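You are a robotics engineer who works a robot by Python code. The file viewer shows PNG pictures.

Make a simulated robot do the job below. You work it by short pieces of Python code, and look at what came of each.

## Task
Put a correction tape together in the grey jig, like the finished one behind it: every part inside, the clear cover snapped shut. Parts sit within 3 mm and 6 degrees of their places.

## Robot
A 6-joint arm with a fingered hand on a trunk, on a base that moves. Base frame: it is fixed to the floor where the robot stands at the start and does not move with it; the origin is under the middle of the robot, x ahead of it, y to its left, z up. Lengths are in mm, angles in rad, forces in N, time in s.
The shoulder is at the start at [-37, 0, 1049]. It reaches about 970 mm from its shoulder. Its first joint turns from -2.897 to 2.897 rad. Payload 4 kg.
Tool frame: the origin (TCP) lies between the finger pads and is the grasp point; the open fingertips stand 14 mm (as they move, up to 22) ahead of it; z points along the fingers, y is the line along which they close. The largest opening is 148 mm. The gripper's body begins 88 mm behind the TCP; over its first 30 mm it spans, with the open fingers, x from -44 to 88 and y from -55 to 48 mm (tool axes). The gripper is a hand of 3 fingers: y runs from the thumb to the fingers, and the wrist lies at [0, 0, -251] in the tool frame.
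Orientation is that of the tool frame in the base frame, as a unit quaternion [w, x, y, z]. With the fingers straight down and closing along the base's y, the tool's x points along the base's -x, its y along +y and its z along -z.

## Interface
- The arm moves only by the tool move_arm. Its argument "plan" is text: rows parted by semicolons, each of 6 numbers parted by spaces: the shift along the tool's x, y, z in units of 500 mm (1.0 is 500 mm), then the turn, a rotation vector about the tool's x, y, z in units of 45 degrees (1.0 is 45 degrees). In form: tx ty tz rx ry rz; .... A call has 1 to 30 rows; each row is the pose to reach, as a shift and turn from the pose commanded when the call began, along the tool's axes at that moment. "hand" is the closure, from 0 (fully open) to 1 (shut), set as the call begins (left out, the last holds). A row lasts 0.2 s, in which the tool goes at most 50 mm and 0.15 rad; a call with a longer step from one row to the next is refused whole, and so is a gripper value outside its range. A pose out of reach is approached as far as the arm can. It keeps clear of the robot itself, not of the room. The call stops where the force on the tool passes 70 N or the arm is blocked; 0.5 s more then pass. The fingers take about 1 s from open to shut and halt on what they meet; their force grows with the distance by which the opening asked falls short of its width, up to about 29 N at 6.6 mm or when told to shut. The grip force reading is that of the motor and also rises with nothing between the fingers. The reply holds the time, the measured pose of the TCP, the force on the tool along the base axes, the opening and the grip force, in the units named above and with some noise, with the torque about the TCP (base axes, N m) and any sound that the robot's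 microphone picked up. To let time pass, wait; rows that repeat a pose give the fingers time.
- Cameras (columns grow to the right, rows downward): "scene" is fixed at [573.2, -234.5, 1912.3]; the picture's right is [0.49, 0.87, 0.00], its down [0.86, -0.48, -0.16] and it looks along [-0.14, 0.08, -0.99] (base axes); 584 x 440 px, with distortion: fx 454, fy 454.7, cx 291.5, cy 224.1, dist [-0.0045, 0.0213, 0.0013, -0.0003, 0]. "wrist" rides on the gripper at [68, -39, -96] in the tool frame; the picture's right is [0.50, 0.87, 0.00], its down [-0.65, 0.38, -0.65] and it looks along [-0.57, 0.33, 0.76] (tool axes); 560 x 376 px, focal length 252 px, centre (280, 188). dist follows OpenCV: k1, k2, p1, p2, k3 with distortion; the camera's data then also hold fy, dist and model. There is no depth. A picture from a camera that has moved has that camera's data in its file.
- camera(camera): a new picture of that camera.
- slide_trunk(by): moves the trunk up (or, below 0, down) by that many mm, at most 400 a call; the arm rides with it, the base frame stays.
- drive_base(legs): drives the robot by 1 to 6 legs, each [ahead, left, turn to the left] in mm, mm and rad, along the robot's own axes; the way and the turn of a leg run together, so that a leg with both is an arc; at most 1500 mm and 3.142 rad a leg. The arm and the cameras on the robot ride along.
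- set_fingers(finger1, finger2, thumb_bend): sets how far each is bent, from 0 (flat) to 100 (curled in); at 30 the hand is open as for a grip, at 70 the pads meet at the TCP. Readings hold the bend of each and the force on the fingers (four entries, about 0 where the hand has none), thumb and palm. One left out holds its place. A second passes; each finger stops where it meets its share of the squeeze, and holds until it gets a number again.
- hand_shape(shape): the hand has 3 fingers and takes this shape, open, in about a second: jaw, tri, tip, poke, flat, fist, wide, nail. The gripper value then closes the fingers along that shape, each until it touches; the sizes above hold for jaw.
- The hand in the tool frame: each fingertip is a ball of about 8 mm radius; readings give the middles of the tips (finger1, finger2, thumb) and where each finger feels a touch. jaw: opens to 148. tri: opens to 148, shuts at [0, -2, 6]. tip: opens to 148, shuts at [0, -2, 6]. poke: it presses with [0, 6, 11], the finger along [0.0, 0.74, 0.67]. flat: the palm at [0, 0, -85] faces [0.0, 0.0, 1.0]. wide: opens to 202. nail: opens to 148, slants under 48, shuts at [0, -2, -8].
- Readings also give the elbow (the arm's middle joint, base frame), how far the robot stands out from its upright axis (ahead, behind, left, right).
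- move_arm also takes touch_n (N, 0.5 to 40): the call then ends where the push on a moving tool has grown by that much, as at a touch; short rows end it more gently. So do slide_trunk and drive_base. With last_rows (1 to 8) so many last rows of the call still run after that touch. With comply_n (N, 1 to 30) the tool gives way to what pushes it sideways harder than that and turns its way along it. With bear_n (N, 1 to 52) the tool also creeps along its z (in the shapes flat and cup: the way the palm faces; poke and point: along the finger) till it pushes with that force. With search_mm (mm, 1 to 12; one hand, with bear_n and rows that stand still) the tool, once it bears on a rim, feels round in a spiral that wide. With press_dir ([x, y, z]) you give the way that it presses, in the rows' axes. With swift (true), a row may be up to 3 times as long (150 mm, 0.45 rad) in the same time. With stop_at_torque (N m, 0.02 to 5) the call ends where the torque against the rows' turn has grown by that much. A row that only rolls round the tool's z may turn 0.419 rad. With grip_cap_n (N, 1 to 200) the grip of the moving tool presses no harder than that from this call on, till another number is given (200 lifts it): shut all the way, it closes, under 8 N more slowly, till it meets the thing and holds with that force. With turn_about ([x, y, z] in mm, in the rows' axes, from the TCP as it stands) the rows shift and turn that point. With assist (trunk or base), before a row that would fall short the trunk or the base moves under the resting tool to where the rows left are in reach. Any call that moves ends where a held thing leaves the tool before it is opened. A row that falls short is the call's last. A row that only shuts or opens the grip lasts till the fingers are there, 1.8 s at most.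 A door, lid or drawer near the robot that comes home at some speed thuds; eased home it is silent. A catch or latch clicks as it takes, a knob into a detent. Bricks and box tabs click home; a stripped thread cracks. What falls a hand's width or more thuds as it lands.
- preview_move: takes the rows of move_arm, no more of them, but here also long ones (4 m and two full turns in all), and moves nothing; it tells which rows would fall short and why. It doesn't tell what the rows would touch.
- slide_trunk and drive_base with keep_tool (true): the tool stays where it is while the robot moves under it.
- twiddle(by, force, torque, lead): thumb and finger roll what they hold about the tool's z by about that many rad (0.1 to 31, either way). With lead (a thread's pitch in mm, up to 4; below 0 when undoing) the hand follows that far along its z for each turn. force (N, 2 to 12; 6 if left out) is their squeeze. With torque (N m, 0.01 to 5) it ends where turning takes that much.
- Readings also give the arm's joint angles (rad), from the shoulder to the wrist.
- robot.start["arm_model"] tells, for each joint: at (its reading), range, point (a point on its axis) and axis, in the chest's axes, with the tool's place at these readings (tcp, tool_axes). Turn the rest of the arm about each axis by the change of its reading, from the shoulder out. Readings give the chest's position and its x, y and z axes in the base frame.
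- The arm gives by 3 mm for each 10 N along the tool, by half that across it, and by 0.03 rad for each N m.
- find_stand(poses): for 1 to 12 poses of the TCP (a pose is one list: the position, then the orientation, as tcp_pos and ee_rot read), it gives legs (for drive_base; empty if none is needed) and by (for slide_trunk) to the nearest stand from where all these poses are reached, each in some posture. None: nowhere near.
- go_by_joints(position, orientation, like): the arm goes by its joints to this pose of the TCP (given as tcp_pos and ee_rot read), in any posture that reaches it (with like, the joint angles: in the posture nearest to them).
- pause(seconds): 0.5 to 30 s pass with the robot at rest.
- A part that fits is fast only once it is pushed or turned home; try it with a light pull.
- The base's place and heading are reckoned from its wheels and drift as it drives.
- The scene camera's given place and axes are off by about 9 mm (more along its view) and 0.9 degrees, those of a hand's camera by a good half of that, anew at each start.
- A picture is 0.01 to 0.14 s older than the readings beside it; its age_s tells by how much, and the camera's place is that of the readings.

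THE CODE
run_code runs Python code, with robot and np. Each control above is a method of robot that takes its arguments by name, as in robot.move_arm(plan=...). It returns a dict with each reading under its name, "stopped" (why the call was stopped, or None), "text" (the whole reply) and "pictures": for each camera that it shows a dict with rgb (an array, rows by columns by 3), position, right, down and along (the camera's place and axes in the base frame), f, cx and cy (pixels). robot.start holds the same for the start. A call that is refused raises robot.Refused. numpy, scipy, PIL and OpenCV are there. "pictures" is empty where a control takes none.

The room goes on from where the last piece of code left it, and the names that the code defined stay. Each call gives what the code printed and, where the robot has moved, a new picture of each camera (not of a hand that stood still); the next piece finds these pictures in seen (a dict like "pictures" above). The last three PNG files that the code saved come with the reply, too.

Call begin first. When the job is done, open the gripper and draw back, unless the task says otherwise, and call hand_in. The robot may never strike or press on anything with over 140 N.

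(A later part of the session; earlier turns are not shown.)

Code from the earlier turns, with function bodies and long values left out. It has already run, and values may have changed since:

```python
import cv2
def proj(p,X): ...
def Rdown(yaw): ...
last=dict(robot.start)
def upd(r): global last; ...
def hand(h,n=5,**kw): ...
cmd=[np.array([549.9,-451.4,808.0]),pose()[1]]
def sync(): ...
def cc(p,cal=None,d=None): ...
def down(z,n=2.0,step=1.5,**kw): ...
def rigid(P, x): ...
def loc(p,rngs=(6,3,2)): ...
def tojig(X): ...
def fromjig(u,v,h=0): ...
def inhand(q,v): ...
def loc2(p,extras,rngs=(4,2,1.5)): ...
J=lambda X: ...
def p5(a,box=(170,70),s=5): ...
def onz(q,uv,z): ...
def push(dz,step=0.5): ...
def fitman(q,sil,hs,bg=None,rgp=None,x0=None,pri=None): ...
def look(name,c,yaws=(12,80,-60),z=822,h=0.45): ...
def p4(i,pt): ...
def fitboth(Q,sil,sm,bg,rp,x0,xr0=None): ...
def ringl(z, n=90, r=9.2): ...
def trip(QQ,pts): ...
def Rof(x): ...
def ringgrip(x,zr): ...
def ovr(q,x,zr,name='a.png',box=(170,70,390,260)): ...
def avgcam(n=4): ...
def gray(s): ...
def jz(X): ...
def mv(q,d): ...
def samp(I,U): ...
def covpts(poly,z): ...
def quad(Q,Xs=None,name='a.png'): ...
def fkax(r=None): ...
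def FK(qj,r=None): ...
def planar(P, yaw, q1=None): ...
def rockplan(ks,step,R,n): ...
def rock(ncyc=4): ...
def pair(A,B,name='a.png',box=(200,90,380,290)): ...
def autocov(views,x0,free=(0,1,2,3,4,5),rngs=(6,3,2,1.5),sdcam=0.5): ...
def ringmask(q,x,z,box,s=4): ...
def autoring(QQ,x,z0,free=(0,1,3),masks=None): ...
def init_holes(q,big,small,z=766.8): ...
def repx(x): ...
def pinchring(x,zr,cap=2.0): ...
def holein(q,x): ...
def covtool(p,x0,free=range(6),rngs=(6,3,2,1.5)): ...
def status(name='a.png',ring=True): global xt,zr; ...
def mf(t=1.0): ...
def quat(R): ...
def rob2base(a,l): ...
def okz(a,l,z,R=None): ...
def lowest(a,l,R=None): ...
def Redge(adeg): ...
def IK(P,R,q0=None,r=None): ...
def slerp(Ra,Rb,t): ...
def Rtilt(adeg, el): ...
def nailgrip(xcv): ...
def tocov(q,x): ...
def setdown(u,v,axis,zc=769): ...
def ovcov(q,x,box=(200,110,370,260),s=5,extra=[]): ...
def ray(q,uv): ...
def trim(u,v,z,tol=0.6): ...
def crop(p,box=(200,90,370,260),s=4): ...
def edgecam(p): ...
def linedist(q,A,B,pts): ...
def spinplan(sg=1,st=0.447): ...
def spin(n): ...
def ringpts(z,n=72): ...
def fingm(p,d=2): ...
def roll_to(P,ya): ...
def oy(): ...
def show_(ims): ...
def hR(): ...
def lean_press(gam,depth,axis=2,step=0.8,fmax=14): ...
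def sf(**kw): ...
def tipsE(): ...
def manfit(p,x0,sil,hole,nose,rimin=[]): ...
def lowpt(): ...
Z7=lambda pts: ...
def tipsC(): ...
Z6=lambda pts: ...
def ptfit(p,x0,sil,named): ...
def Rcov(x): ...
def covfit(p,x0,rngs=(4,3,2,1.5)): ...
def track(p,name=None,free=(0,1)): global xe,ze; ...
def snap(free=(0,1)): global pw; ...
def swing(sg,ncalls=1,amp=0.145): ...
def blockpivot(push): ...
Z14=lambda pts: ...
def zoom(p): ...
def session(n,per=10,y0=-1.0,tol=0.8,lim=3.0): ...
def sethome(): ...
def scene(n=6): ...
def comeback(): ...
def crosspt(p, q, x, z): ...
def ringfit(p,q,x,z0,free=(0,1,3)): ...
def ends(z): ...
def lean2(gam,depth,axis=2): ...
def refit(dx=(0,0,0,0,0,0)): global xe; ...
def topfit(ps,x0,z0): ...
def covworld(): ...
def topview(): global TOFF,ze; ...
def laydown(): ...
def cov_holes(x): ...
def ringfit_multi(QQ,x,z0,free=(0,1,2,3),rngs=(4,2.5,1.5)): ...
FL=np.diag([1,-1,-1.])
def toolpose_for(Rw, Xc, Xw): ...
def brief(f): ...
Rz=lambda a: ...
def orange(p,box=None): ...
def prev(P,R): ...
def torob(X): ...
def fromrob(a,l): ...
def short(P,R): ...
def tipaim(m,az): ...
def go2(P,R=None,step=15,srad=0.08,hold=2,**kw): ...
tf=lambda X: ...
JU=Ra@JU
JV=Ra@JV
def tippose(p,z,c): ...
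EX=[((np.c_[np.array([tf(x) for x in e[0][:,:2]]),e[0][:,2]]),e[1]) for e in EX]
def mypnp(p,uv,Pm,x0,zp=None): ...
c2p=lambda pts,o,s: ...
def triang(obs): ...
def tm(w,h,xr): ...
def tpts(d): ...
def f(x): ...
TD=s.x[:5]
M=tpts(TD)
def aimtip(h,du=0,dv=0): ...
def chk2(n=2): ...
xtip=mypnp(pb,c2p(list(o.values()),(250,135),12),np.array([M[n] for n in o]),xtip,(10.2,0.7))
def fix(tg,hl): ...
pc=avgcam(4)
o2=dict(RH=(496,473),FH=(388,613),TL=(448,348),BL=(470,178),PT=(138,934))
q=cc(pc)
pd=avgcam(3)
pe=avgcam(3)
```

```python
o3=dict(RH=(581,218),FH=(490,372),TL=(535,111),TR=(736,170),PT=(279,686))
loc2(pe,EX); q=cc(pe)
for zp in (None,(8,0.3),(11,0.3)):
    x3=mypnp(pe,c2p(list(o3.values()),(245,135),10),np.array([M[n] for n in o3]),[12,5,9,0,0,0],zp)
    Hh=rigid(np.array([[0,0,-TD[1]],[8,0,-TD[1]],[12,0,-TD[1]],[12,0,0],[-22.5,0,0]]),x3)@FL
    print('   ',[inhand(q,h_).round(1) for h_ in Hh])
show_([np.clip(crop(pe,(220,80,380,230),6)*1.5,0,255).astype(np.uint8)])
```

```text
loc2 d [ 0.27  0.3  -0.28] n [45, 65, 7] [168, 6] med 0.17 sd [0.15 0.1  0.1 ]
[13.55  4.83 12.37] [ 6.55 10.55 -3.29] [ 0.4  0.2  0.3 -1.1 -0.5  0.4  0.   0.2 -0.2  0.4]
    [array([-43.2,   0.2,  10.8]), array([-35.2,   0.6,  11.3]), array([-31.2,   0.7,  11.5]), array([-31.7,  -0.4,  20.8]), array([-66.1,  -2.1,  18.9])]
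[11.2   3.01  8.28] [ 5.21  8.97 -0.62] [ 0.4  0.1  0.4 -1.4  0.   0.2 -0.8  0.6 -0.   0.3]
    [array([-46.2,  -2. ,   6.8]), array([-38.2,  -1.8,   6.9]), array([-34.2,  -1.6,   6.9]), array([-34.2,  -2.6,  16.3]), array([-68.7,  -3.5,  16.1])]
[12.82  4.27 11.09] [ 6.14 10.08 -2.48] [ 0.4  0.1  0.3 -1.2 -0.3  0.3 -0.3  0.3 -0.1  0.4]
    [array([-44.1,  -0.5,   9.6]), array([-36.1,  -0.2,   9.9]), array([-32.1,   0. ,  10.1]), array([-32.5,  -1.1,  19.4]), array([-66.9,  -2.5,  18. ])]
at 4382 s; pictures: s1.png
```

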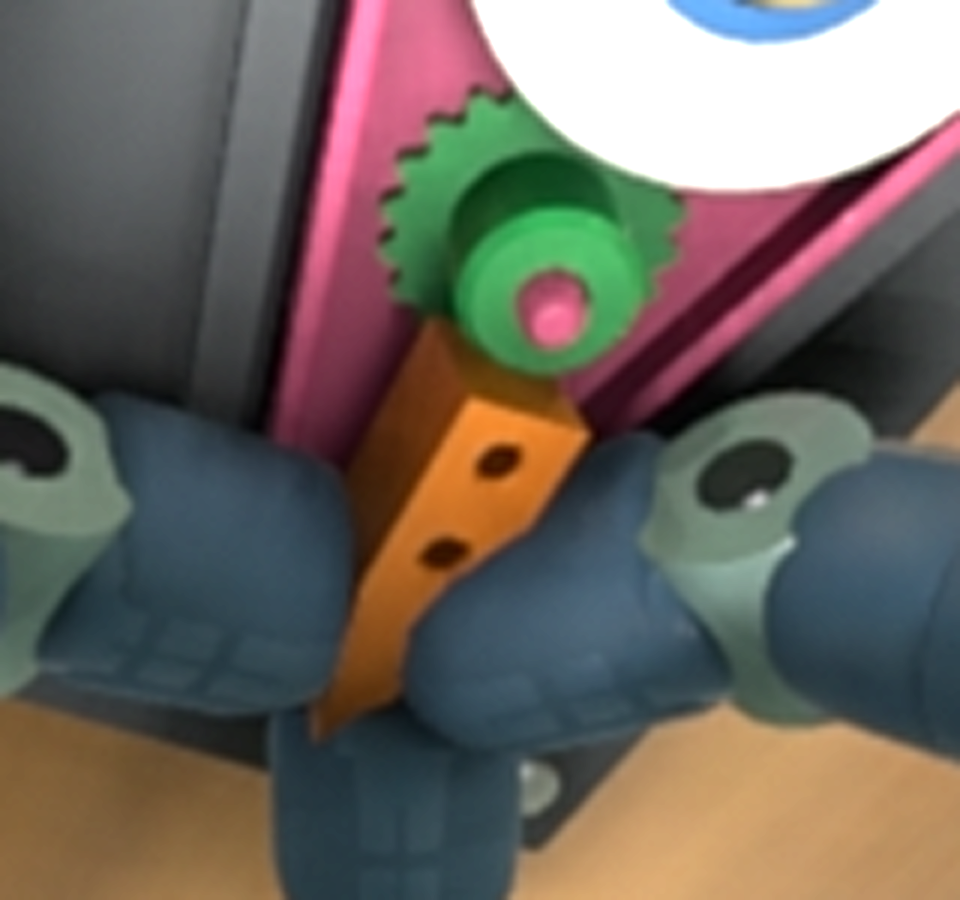

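```python
go2(cmd[0]+np.r_[-1.0*JU,1.5],step=0.6)
print(last['fingertips'],last['finger forces'],last.get('touch'))
go2(cmd[0]+np.r_[-3.0*JU,1.0],step=0.8)
pf=avgcam(2); print(pf['F'],last['fingertips'],last['finger forces'],last.get('touch'))
show_([np.clip(crop(pf,(220,80,380,230),5)*1.5,0,255).astype(np.uint8)])
```

```text
[[6.2, 4.4, -9.8], [-5.9, 3.2, -10.1], [-0.4, -11.3, -8.0]] [0.1, 0.0, 0.0, 0.1, 3.8, 0.1] [None, None, [4.0, -7.6, -1.3]]
[-0.05, -0.39, 0.16] [[5.3, 2.8, -8.1], [-4.8, 2.6, -10.1], [-0.2, -7.8, -9.6]] [2.5, 0.1, 0.1, 0.1, 1.1, 0.1] [[2.2, 1.4, -7.7], None, [0.1, -5.9, -9.2]]
at 4386 s; pictures: scene, wrist, s2.png
```

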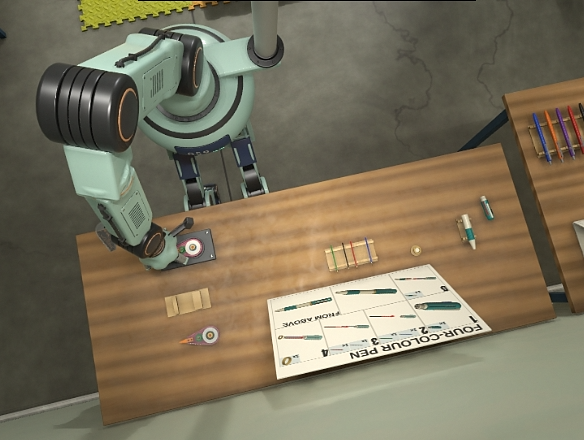

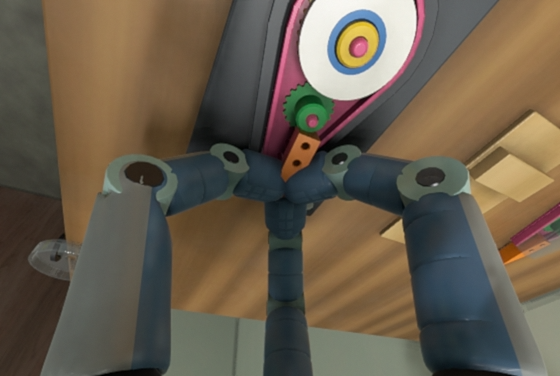

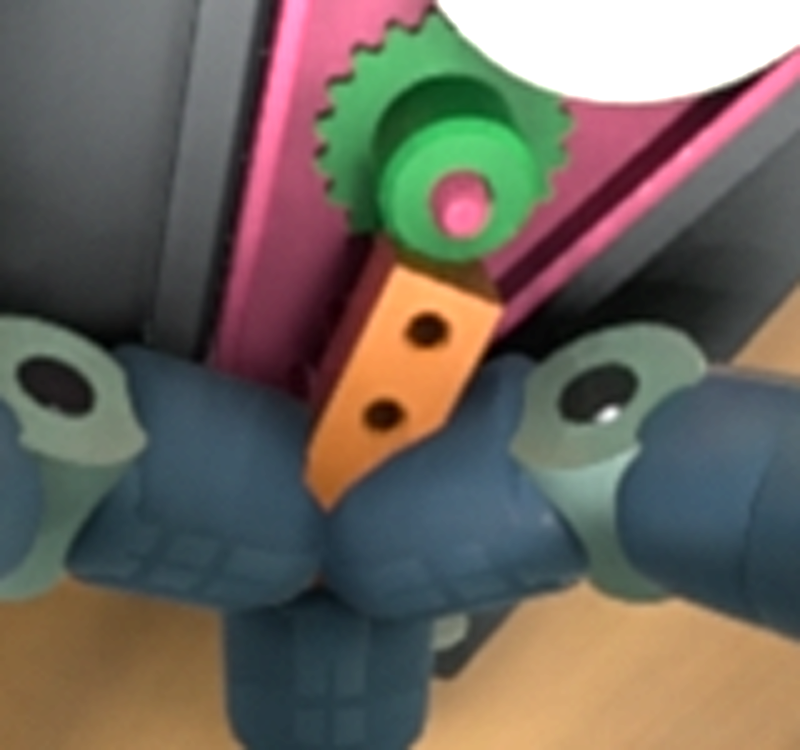

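```python
go2(cmd[0]+[0,0,6],step=1.5)
go2(cmd[0]+[0,0,14],step=4)
hand(0.55,6)
Pk=np.r_[fromjig(-48,0,0)[:2],812]
VV=[]
for yaw in (-17,-77,-137):
    go2(Pk,Rdown(yaw),srad=0.13); pv=avgcam(3); loc(pv); VV.append(pv)
ims=[]
for pv in VV:
    c=proj(cc(pv),fromjig(-45,0,12))[0].astype(int); ims.append(np.clip(crop(pv,(c[0]-45,c[1]-45,c[0]+45,c[1]+45),7)*1.3,0,255).astype(np.uint8)); pv['o']=c-45
show_(ims)
```

```text
loc d [ 0.48 -0.96  0.13] [-0.01 -0.01  0.01] n [58, 34, 41] med 0.03 sd [0.14 0.17 0.09]
  loc d [-0.17  0.04  0.16] [0.01 0.   0.  ] n [36, 35, 66] med 0.04 sd [0.11 0.17 0.08]
  loc d [-0.21 -0.16 -0.31] [-0.03 -0.    0.01] n [29, 54, 22, 83] med 0.05 sd [0.1  0.19 0.1 ]
at 4398 s; pictures: scene, wrist, s3.png
```

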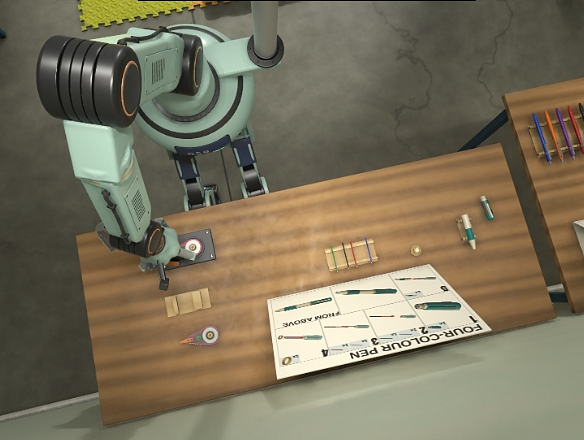

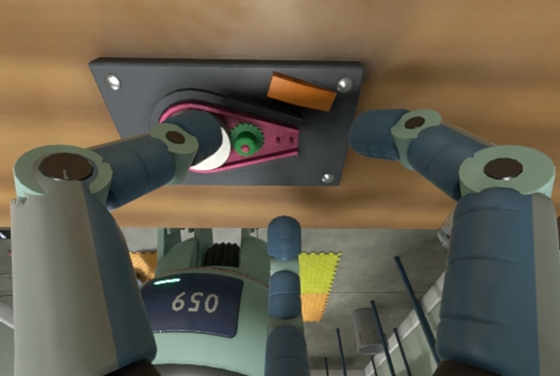

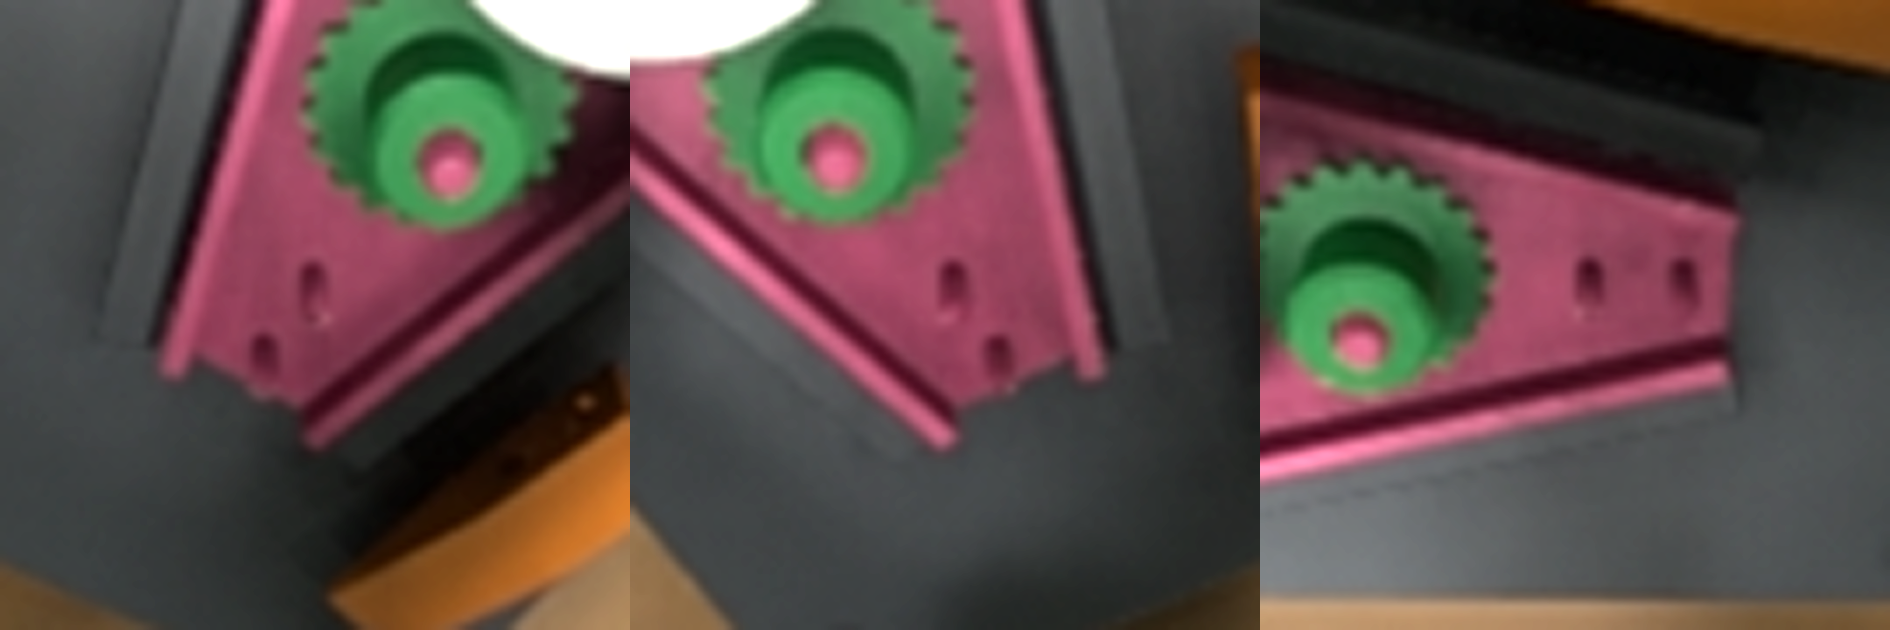

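```python
pv=VV[2]; q=cc(pv)
im=np.clip(crop(pv,(240,55,370,185),8)*1.3,0,255).astype(np.uint8)
for u in range(-90,-29,10):
    for v in (-40,-30,-20,-10):
        X=(proj(q,fromjig(u,v,9.1))[0]-(240,55)+.5)*8
        cv2.circle(im,(int(X[0]),int(X[1])),3,(0,255,255),-1)
        if v==-40 or u==-90: cv2.putText(im,'%d,%d'%(u,v),(int(X[0])+4,int(X[1])),0,0.45,(255,255,0),1)
show_([im])
```

```text
at 4398 s; pictures: s4.png
```

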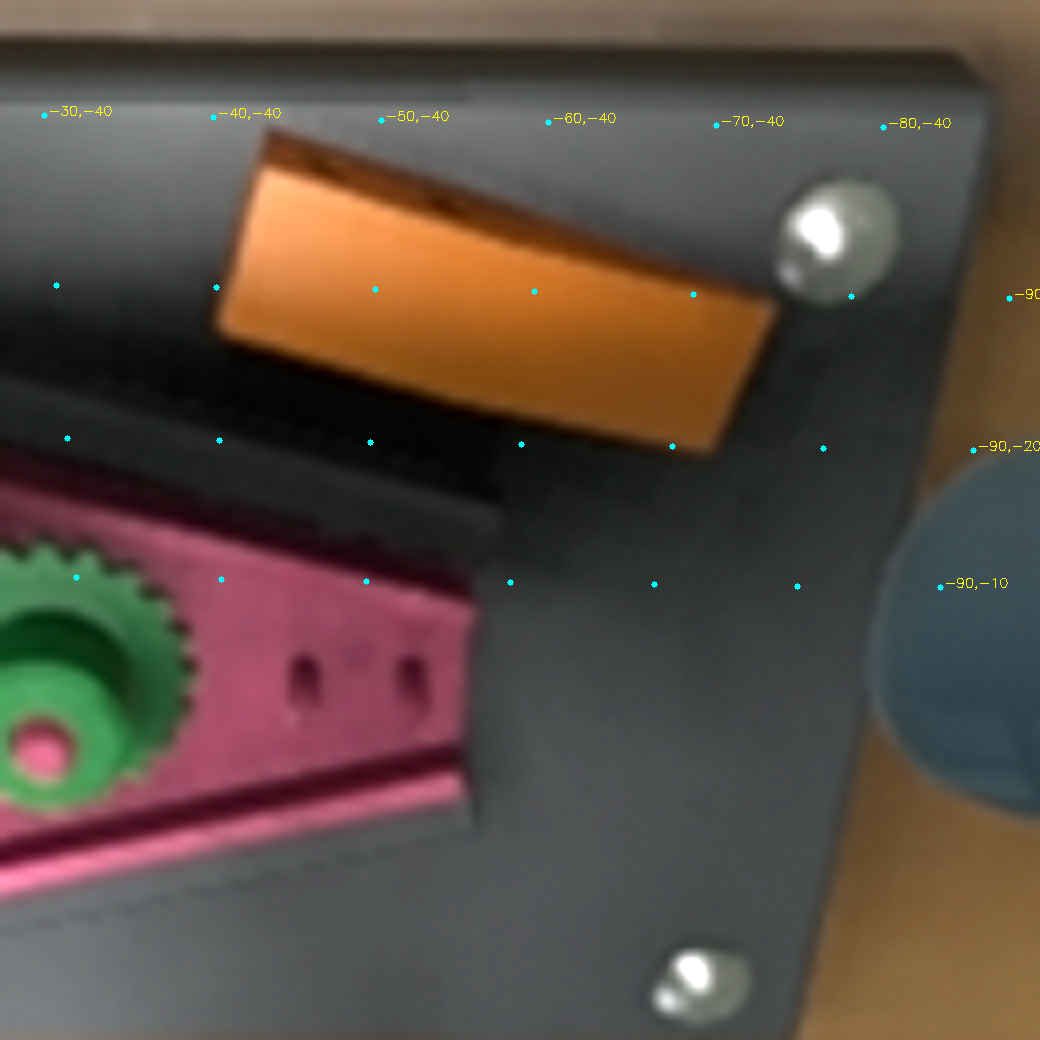

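```python
go2(np.r_[fromjig(-54,-28,0)[:2],830],Rdown(-77),srad=0.13)
upd(robot.hand_shape(shape='poke')); print(last['fingertips'],last['bend'])
p=avgcam(2)
```

```text
[[14.8, 8.8, -31.7], [-14.6, 9.0, -28.8], [0.4, 2.4, 4.7]] [79.0, 77.0, 92.0]
at 4403 s; pictures: scene, wrist
```

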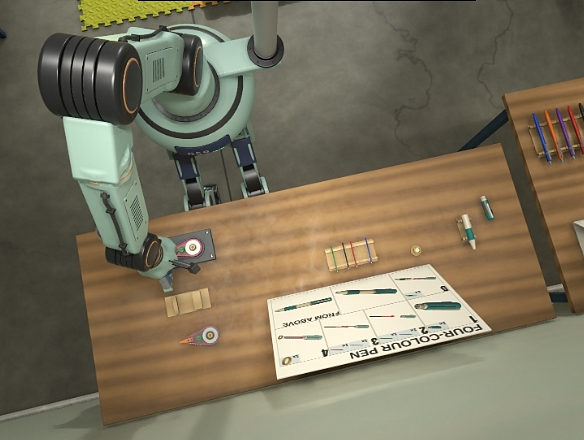

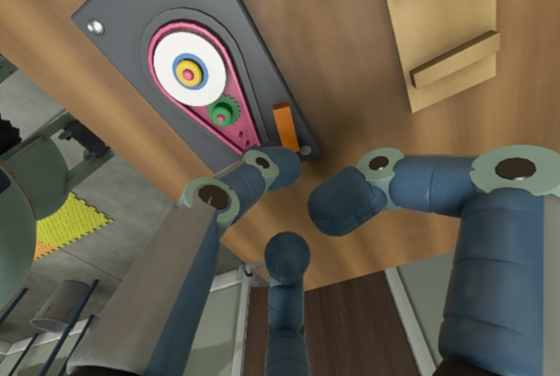

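```python
Rp=Rdown(-107); tb=np.array(last['fingertips'][2])
def ball(u,v,h,R=Rp): return fromjig(u,v,h)-R@tb
go2(ball(-57,-16,35),Rp,step=10,srad=0.1)
go2(ball(-57,-16,19),step=4)
p=avgcam(2); loc(p); q=cc(p); e=np.array([-57,-16,19])-inhand(q,tb); print(e)
off=np.r_[e[0]*JU+e[1]*JV,e[2]]
go2(ball(-57,-16,16.5)+off,step=1.5,touch_n=2.0,soft=True); print(last['stopped'],last['finger forces'])
go2(ball(-57,-18,13.5)+off,step=1.0,touch_n=2.0,soft=True); print(last['stopped'],last['finger forces'])
go2(ball(-56,-25,13.5)+off,step=1.2,touch_n=2.0,soft=True); print(last['stopped'],last['finger forces'])
p=avgcam(2)
show_([np.clip(crop(p,(200,70,380,230),5)*1.3,0,255).astype(np.uint8)])
```

```text
loc d [-0.7   0.02  0.06] [-0.17 -0.1   0.09] n [43, 68, 28, 46] med 0.11 sd [0.2  0.27 0.11]
[ 1.23 -1.35 -0.45]
None [0.0, 0.1, 0.1, 0.0, 0.0, 0.1]
stopped in row 5: the force on the tool changed by as much as was asked; the commanded pose now lies on the row's line, as far along as the tool got [0.1, 0.0, 0.0, 0.0, 0.6, 0.0]
None [0.0, 0.1, 0.0, 0.0, 0.1, 0.0]
at 4411 s; pictures: scene, wrist, s5.png
```

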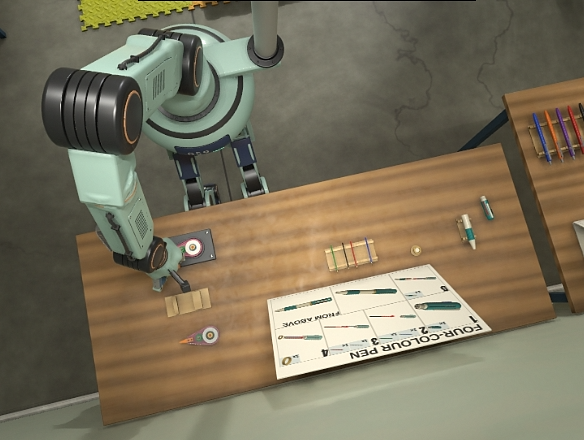

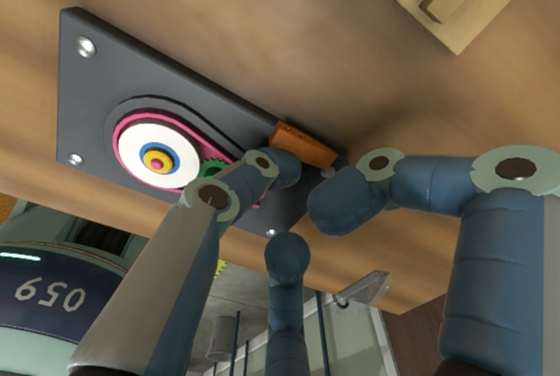

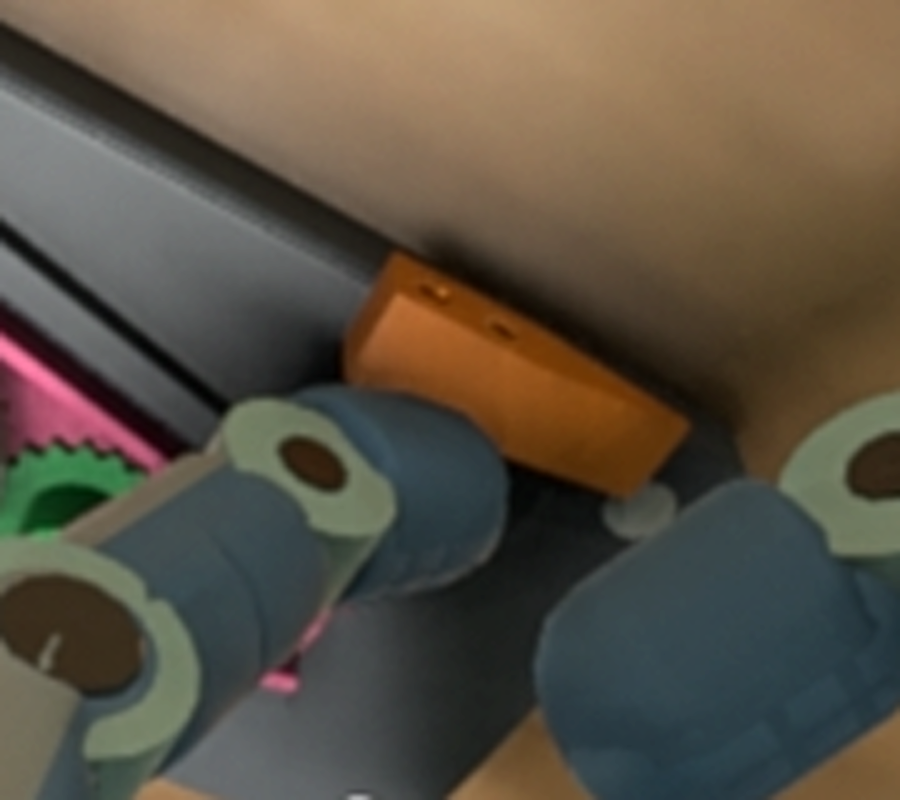

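```python
go2(ball(-56,-29.5,13.5)+off,step=0.5,touch_n=2.0,soft=True); print(last['stopped'],last['finger forces'])
p=avgcam(2)
show_([np.clip(crop(p,(200,50,380,210),5)*1.3,0,255).astype(np.uint8)])
```

```text
None [0.1, 0.0, 0.1, 0.0, 0.0, 0.1]
at 4415 s; pictures: scene, wrist, s6.png
```

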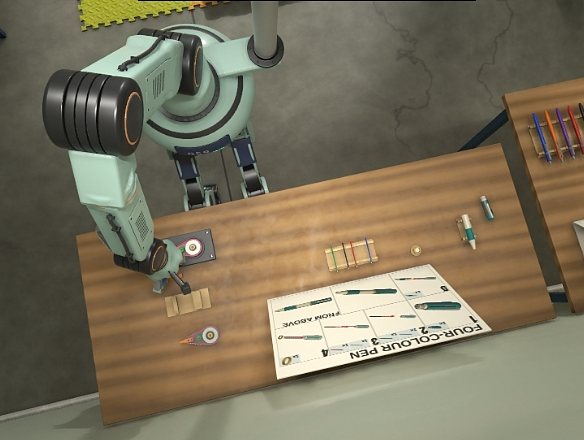

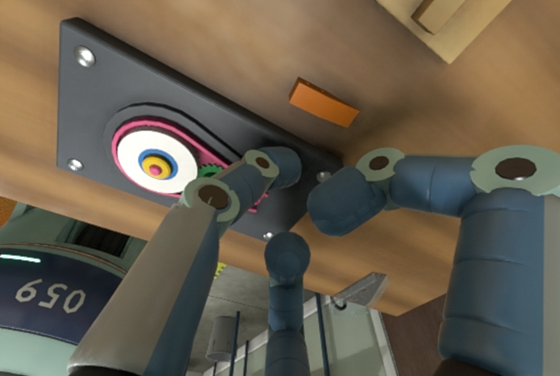

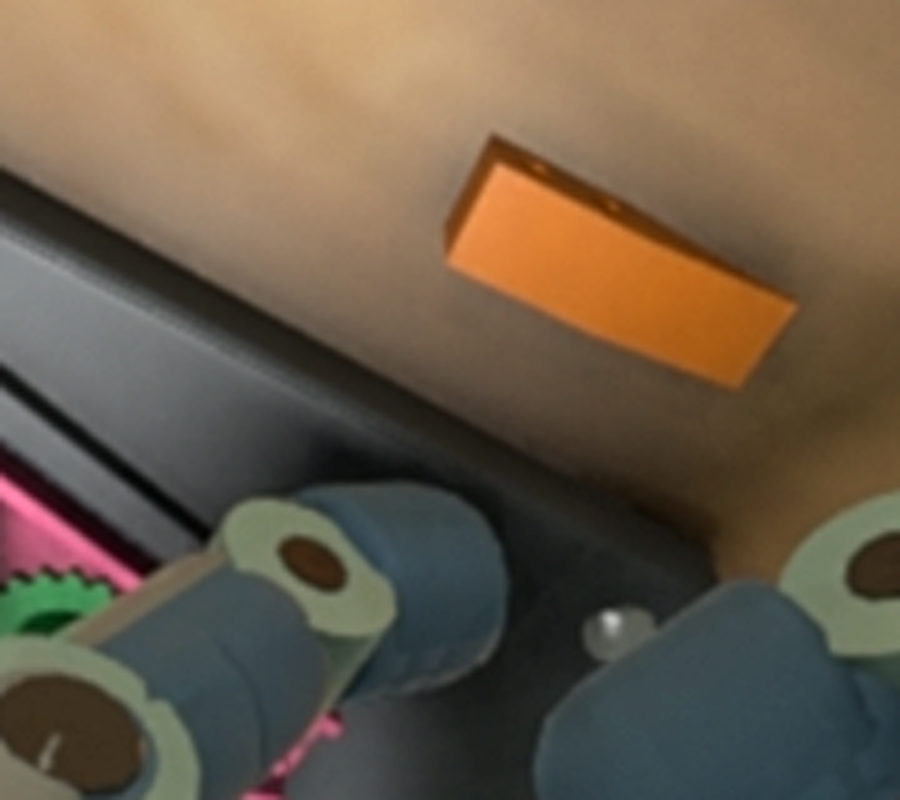

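```python
loc(p); q=cc(p)
cs=onz(q,c2p([(500,163),(445,262)],(200,50),5),769.4); pe_=onz(q,c2p([(799,305),(740,389)],(200,50),5),765.5)
print(tojig(cs),tojig(pe_))
rr=cs.mean(0); ax=(pe_.mean(0)-rr)[:2]; ax/=np.linalg.norm(ax); nn=np.array([-ax[1],ax[0]]); nn*=-np.sign(nn@JV)
c0=rr[:2]+ax*9.5+nn*1.5
go2(cmd[0]+[0,0,12],step=4)
go2(np.r_[c0,785]-Rp@tb+off,step=8)
go2(np.r_[c0,780]-Rp@tb+off,step=3)
down(cmd[0][2]-5,n=1.0,step=0.4)
p=avgcam(2); a=crop(p,(220,90,380,230),4); print(p['F'],last['finger forces'],last.get('touch'))
P0=cmd[0].copy()
go2(P0+np.r_[nn*4,0.7],step=0.7); print(last['ft_force'],last['finger forces'])
p=avgcam(2); b=crop(p,(220,90,380,230),4); print(p['F'])
show_([np.clip(x*1.4,0,255).astype(np.uint8) for x in (a,b)])
```

```text
loc d [-0.65  0.67 -0.2 ] [-0.09 -0.01  0.11] n [43, 48, 74, 8] med 0.07 sd [0.11 0.19 0.15]
[[-39.96 -66.    -0.7 ]
 [-40.55 -56.06  -0.7 ]] [[-73.5  -68.87  -4.6 ]
 [-74.52 -59.04  -4.6 ]]
down: [378.9, -453.1, 784.3] [-0.2, -0.6, 0.3] stopped in row 6: the force on the tool changed by as much as was asked; the commanded pose now lies on the row's line, as far along as the tool got
[-0.07, -0.11, 0.45] [0.1, 0.0, 0.0, 0.0, 0.4, 0.0] [None, None, [-1.6, 1.7, 14.7]]
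[-0.3, -0.3, 0.4] [0.0, 0.1, 0.0, 0.0, 0.0, 0.1]
[0.37, -0.51, -0.06]
at 4422 s; pictures: scene, wrist, s0.png
```

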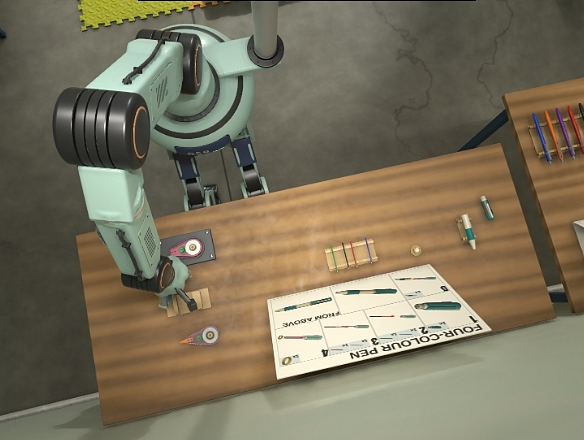

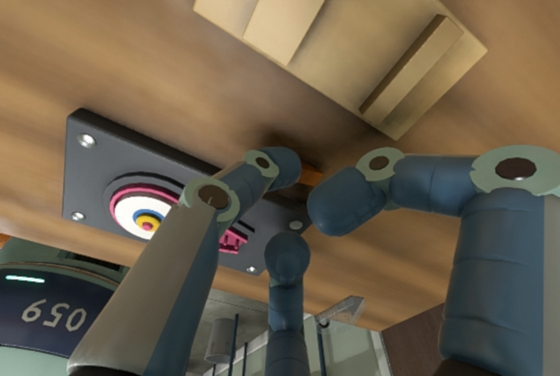

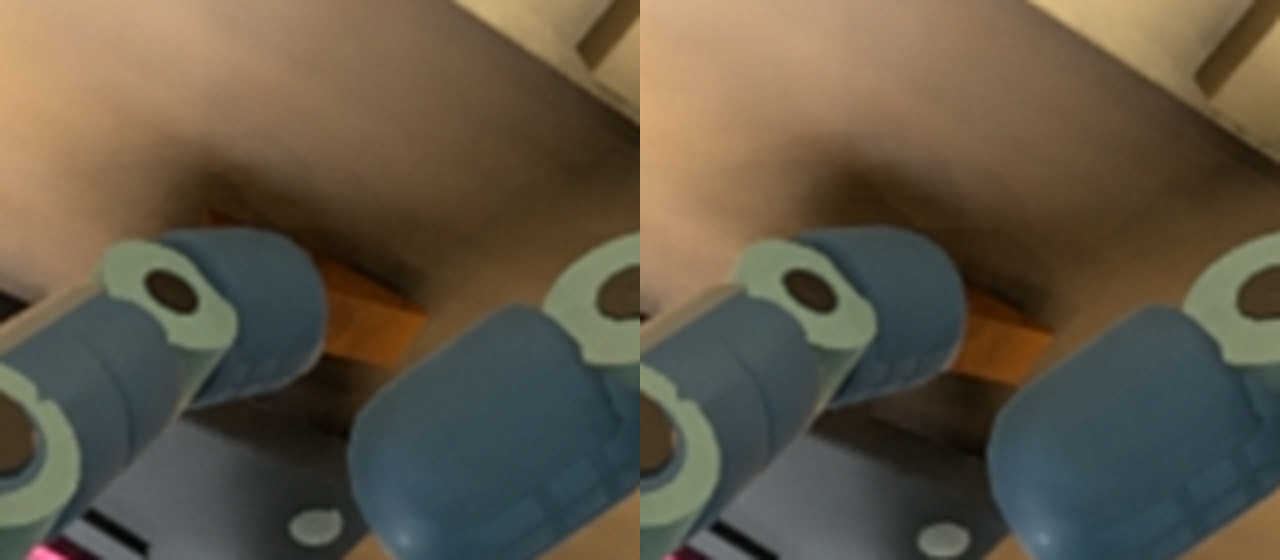

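```python
go2(P0+[0,0,0.7],step=1.5); go2(P0+[0,0,-0.6],step=0.5)
hand(None,4,bear_n=2.5) if False else upd(robot.move_arm(plan=';'.join(['0 0 0 0 0 0']*6),bear_n=2.5)); sync()
print(last['mean force'],last['finger forces'],last['tcp_pos'])
ims=[]
for i in range(2):
    d=cmd[1].T@np.r_[nn*5,0]
    upd(robot.move_arm(plan=';'.join('%.5f %.5f 0 0 0 0'%(d[0]*k/10/500,d[1]*k/10/500) for k in list(range(1,11))+[10,10]),bear_n=2.5)); sync()
    p=avgcam(2); print(p['F'],last['finger forces'],last['tcp_pos'],last.get('touch')); ims.append(crop(p,(220,90,380,230),4))
show_([np.clip(x*1.5,0,255).astype(np.uint8) for x in ims])
```

```text
[0.25, 0.48, 2.32] [0.0, 0.1, 0.0, 0.1, 2.7, 0.1] [379.5, -452.5, 784.8]
[-0.26, -0.4, 3.82] [0.0, 0.0, 0.0, 0.0, 3.7, 0.1] [384.4, -454.3, 784.0] [None, None, [-3.8, 1.4, 14.6]]
[-0.09, 0.13, -0.16] [0.1, 0.0, 0.0, 0.0, 0.0, 0.0] [387.5, -454.9, 782.2] None
at 4433 s; pictures: scene, wrist, s1.png
```

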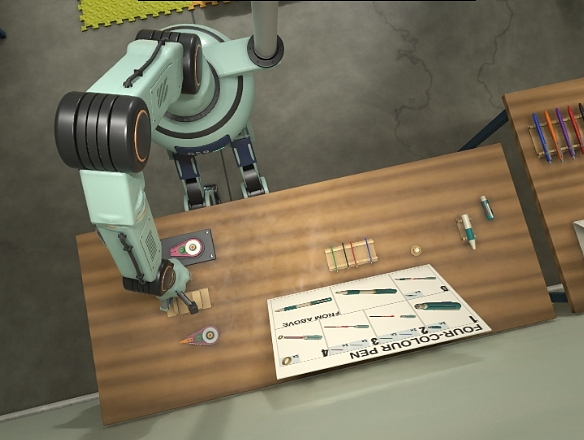

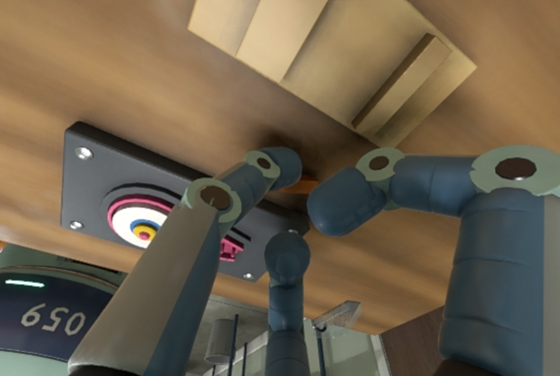

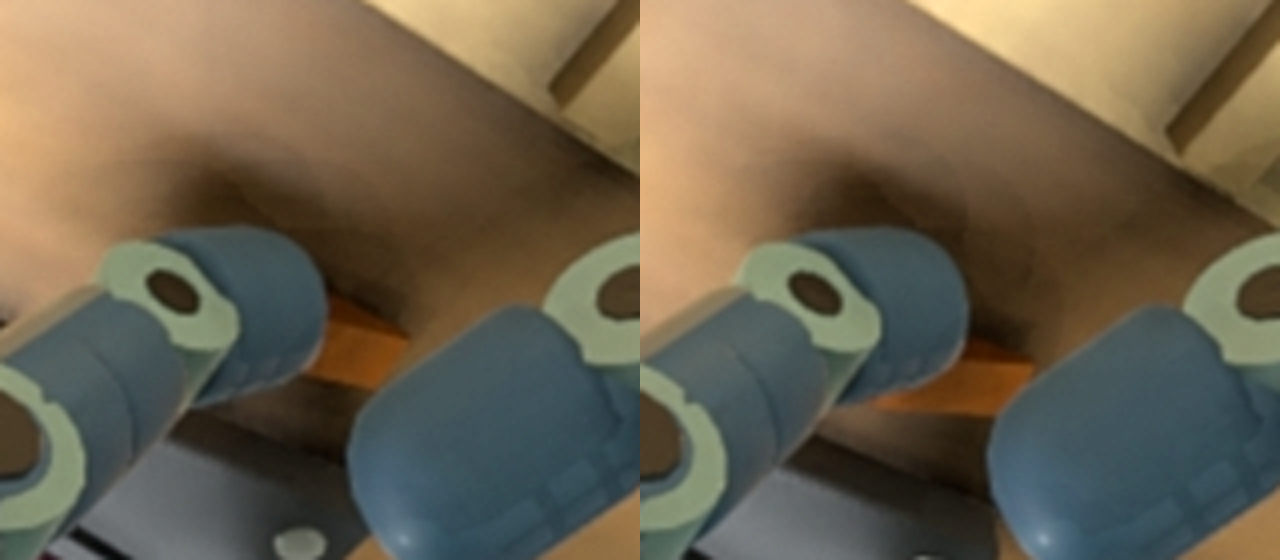

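```python
go2(cmd[0]+[0,0,10],step=3); go2(np.r_[fromjig(-55,-62,0)[:2],815],step=10)
upd(robot.hand_shape(shape='nail')); hand(0.8,6)
go2(np.r_[fromjig(-55,-62,0)[:2],800],Rdown(-107),step=10)
p=avgcam(3); loc(p); q=cc(p)
im=np.clip(crop(p,(200,40,380,220),5)*1.3,0,255).astype(np.uint8)
for u in range(-90,-19,10):
    for v in (-105,-80,-70,-60,-50):
        X=(proj(q,fromjig(u,v,-0.7 if v>-100 else -6.1))[0]-(200,40)+.5)*5
        cv2.circle(im,(int(X[0]),int(X[1])),2,(0,255,255),-1)
        if v==-105 or u==-90: cv2.putText(im,'%d,%d'%(u,v),(int(X[0])+4,int(X[1])),0,0.4,(255,255,0),1)
show_([im])
```

```text
loc d [-1.54  0.04  0.39] [-0.   -0.44 -0.  ] n [28, 22, 38, 8] med 0.14 sd [0.21 0.17 0.22]
at 4441 s; pictures: scene, wrist, s2.png
```

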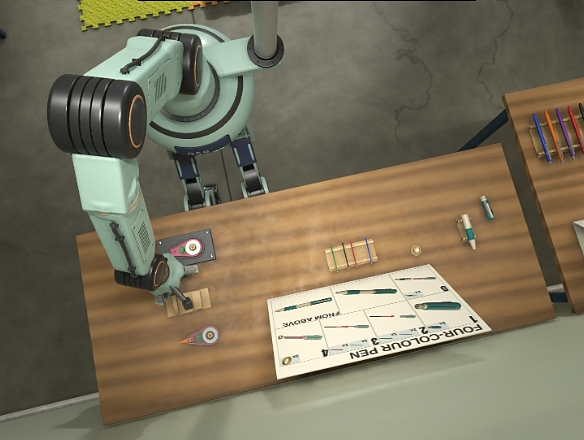

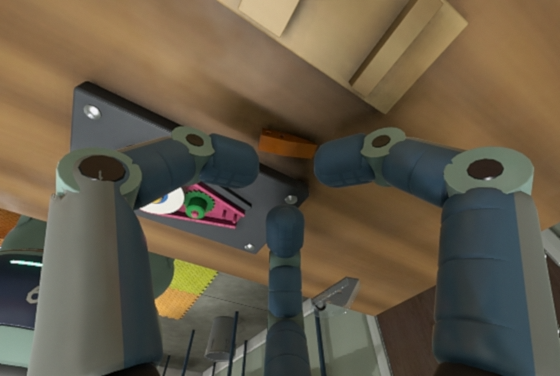

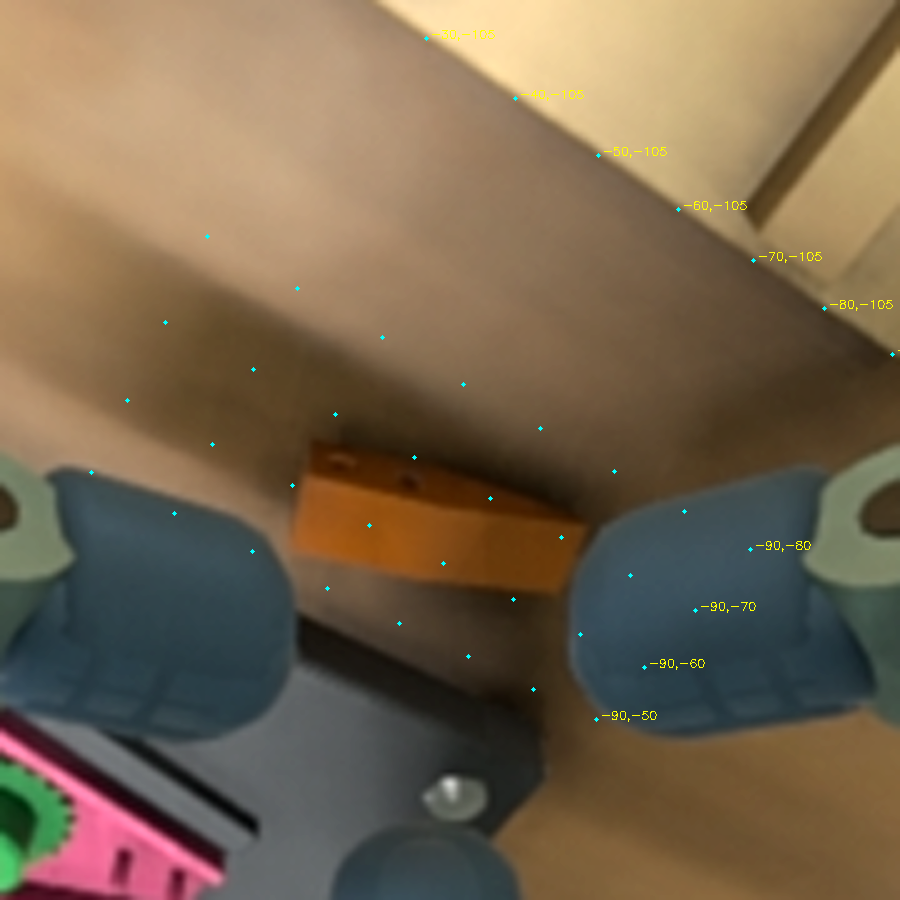

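```python
go2(cmd[0]+[0,0,20],step=10)
upd(robot.hand_shape(shape='poke')); tb=np.array(last['fingertips'][2])
go2(ball(-53,-49.5,22)+off,Rp,step=8)
go2(ball(-53,-49.5,8)+off,step=3,touch_n=2.0,soft=True); print(last['stopped'])
go2(ball(-53,-51.5,2.5)+off,step=1.2,touch_n=2.0,soft=True); print(last['stopped'])
go2(ball(-53,-63,2.0)+off,step=1.5,touch_n=2.0,soft=True); print(last['stopped'])
go2(cmd[0]+np.r_[2*JV,10],step=3); go2(np.r_[fromjig(-55,-74,0)[:2],820],step=10)
upd(robot.hand_shape(shape='nail')); hand(0.8,6)
go2(np.r_[fromjig(-55,-72,0)[:2],795],Rdown(-60),step=10,srad=0.12)
p=avgcam(3); loc(p); q=cc(p)
show_([np.clip(crop(p,(220,70,350,200),7)*1.4,0,255).astype(np.uint8)])
```

```text
stopped in row 7: the force on the tool changed by as much as was asked; the commanded pose now lies on the row's line, as far along as the tool got
stopped in row 2: the force on the tool changed by as much as was asked; the commanded pose now lies on the row's line, as far along as the tool got
stopped in row 2: the force on the tool changed by as much as was asked; the commanded pose now lies on the row's line, as far along as the tool got
  loc d [ 0.34 -0.63  0.07] [ 0.   -0.01  0.02] n [37, 23, 36] med 0.04 sd [0.09 0.2  0.14]
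at 4459 s; pictures: scene, wrist, s3.png
```

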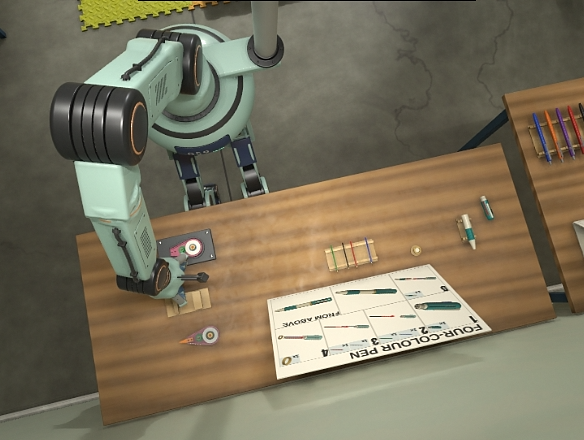

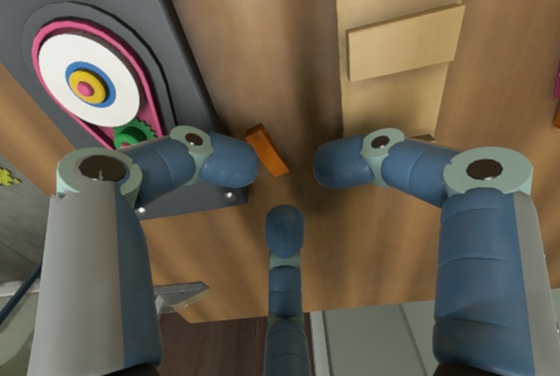

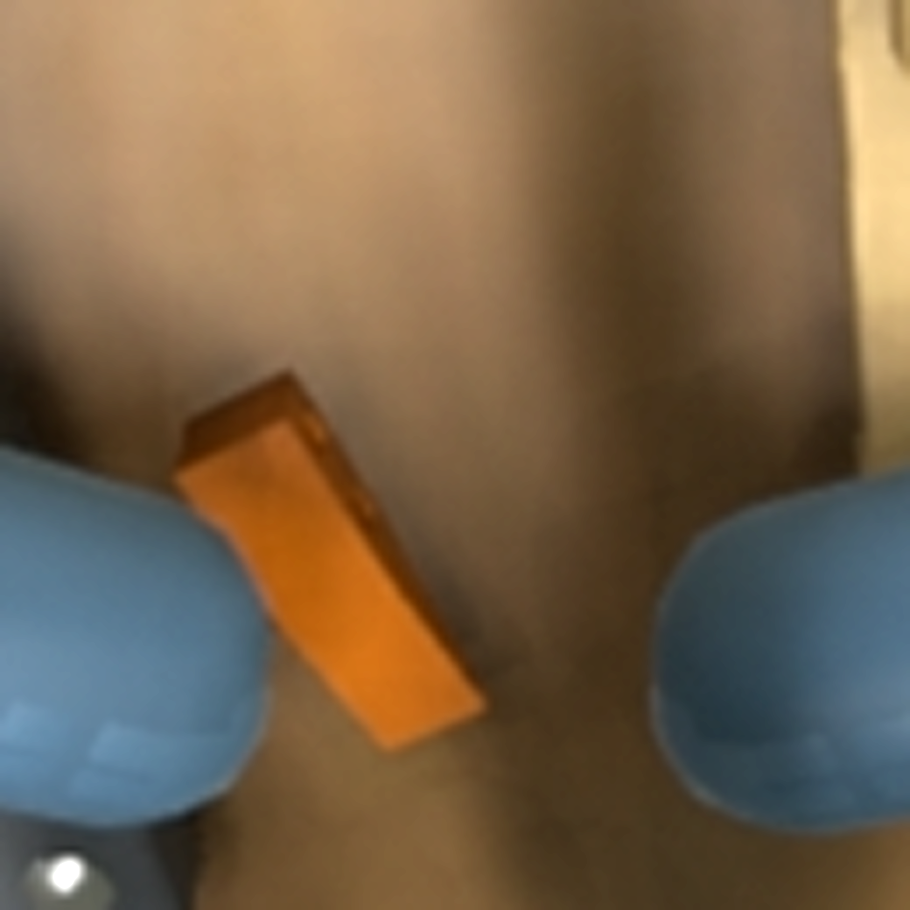

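```python
cs=onz(q,c2p([(175,478),(288,418)],(220,70),7),769.4); pe_=onz(q,c2p([(390,752),(488,708)],(220,70),7),765.5)
print(tojig(cs),tojig(pe_))
go2(cmd[0]+[0,0,20],step=10)
upd(robot.hand_shape(shape='poke')); tb=np.array(last['fingertips'][2])
Rp=Rdown(-107)
go2(ball(-27,-53,20),Rp,step=10,srad=0.12)
p=avgcam(2); loc(p); q=cc(p); e=np.array([-27,-53,20])-inhand(q,tb); off=np.r_[e[0]*JU+e[1]*JV,e[2]]; print(e)
go2(ball(-27,-53,2.0)+off,step=2.5,touch_n=2.5,soft=True); print(last['stopped'])
if not last['stopped']:
    go2(ball(-37,-52,2.0)+off,step=1.5,touch_n=2.5,soft=True); print(last['stopped'])
    go2(ball(-47,-61,2.0)+off,step=1.5,touch_n=2.5,soft=True); print(last['stopped'])
go2(cmd[0]+np.r_[2*JU,3],step=2); go2(cmd[0]+[0,0,20],step=6)
p=avgcam(2); loc(p)
show_([np.clip(crop(p,(220,60,380,220),5)*1.4,0,255).astype(np.uint8)])
```

```text
[[-43.27 -52.2   -0.7 ]
 [-40.22 -61.95  -0.7 ]] [[-75.93 -61.61  -4.6 ]
 [-72.97 -71.09  -4.6 ]]
  loc d [-1.48 -0.54  0.99] [-0.02 -0.67 -0.01] n [20, 33, 34, 5] med 0.08 sd [0.25 0.25 0.53]
[ 1.65 -0.57 -0.76]
None
None
None
  loc d [-2.6   0.42  1.84] [-0.13 -1.   -0.35] n [28, 32, 44, 6] med 0.07 sd [0.3  0.39 0.36]
at 4473 s; pictures: scene, wrist, s4.png
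```

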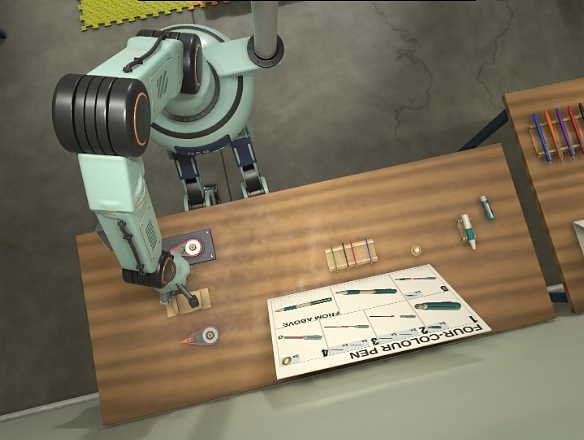

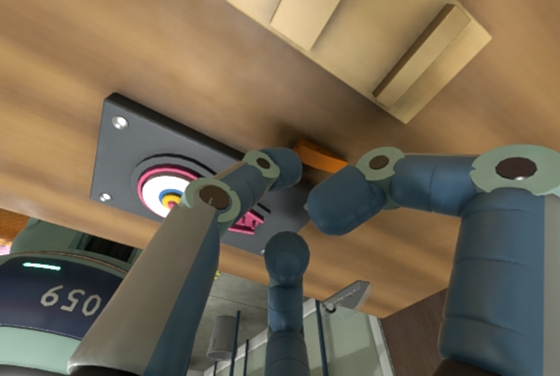

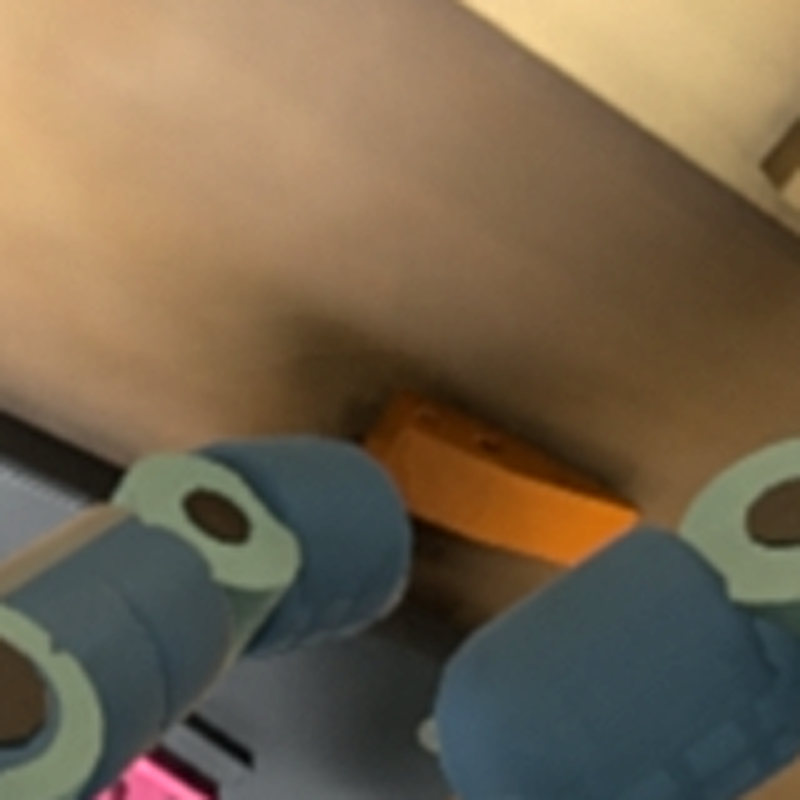

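```python
go2(np.r_[fromjig(-65,-70,0)[:2],820],step=10)
upd(robot.hand_shape(shape='nail')); hand(0.82,6); print(last['fingertips'])
go2(np.r_[fromjig(-67,-70,0)[:2],795],Rdown(-20),step=10,srad=0.12)
p=avgcam(3); q=cc(p)
show_([np.clip(crop(p,(220,80,350,200),7)*1.4,0,255).astype(np.uint8)])
```

```text
[[18.4, 10.5, -7.8], [-18.3, 11.1, -8.2], [0.3, -20.8, -7.7]]
at 4482 s; pictures: scene, wrist, s5.png
```

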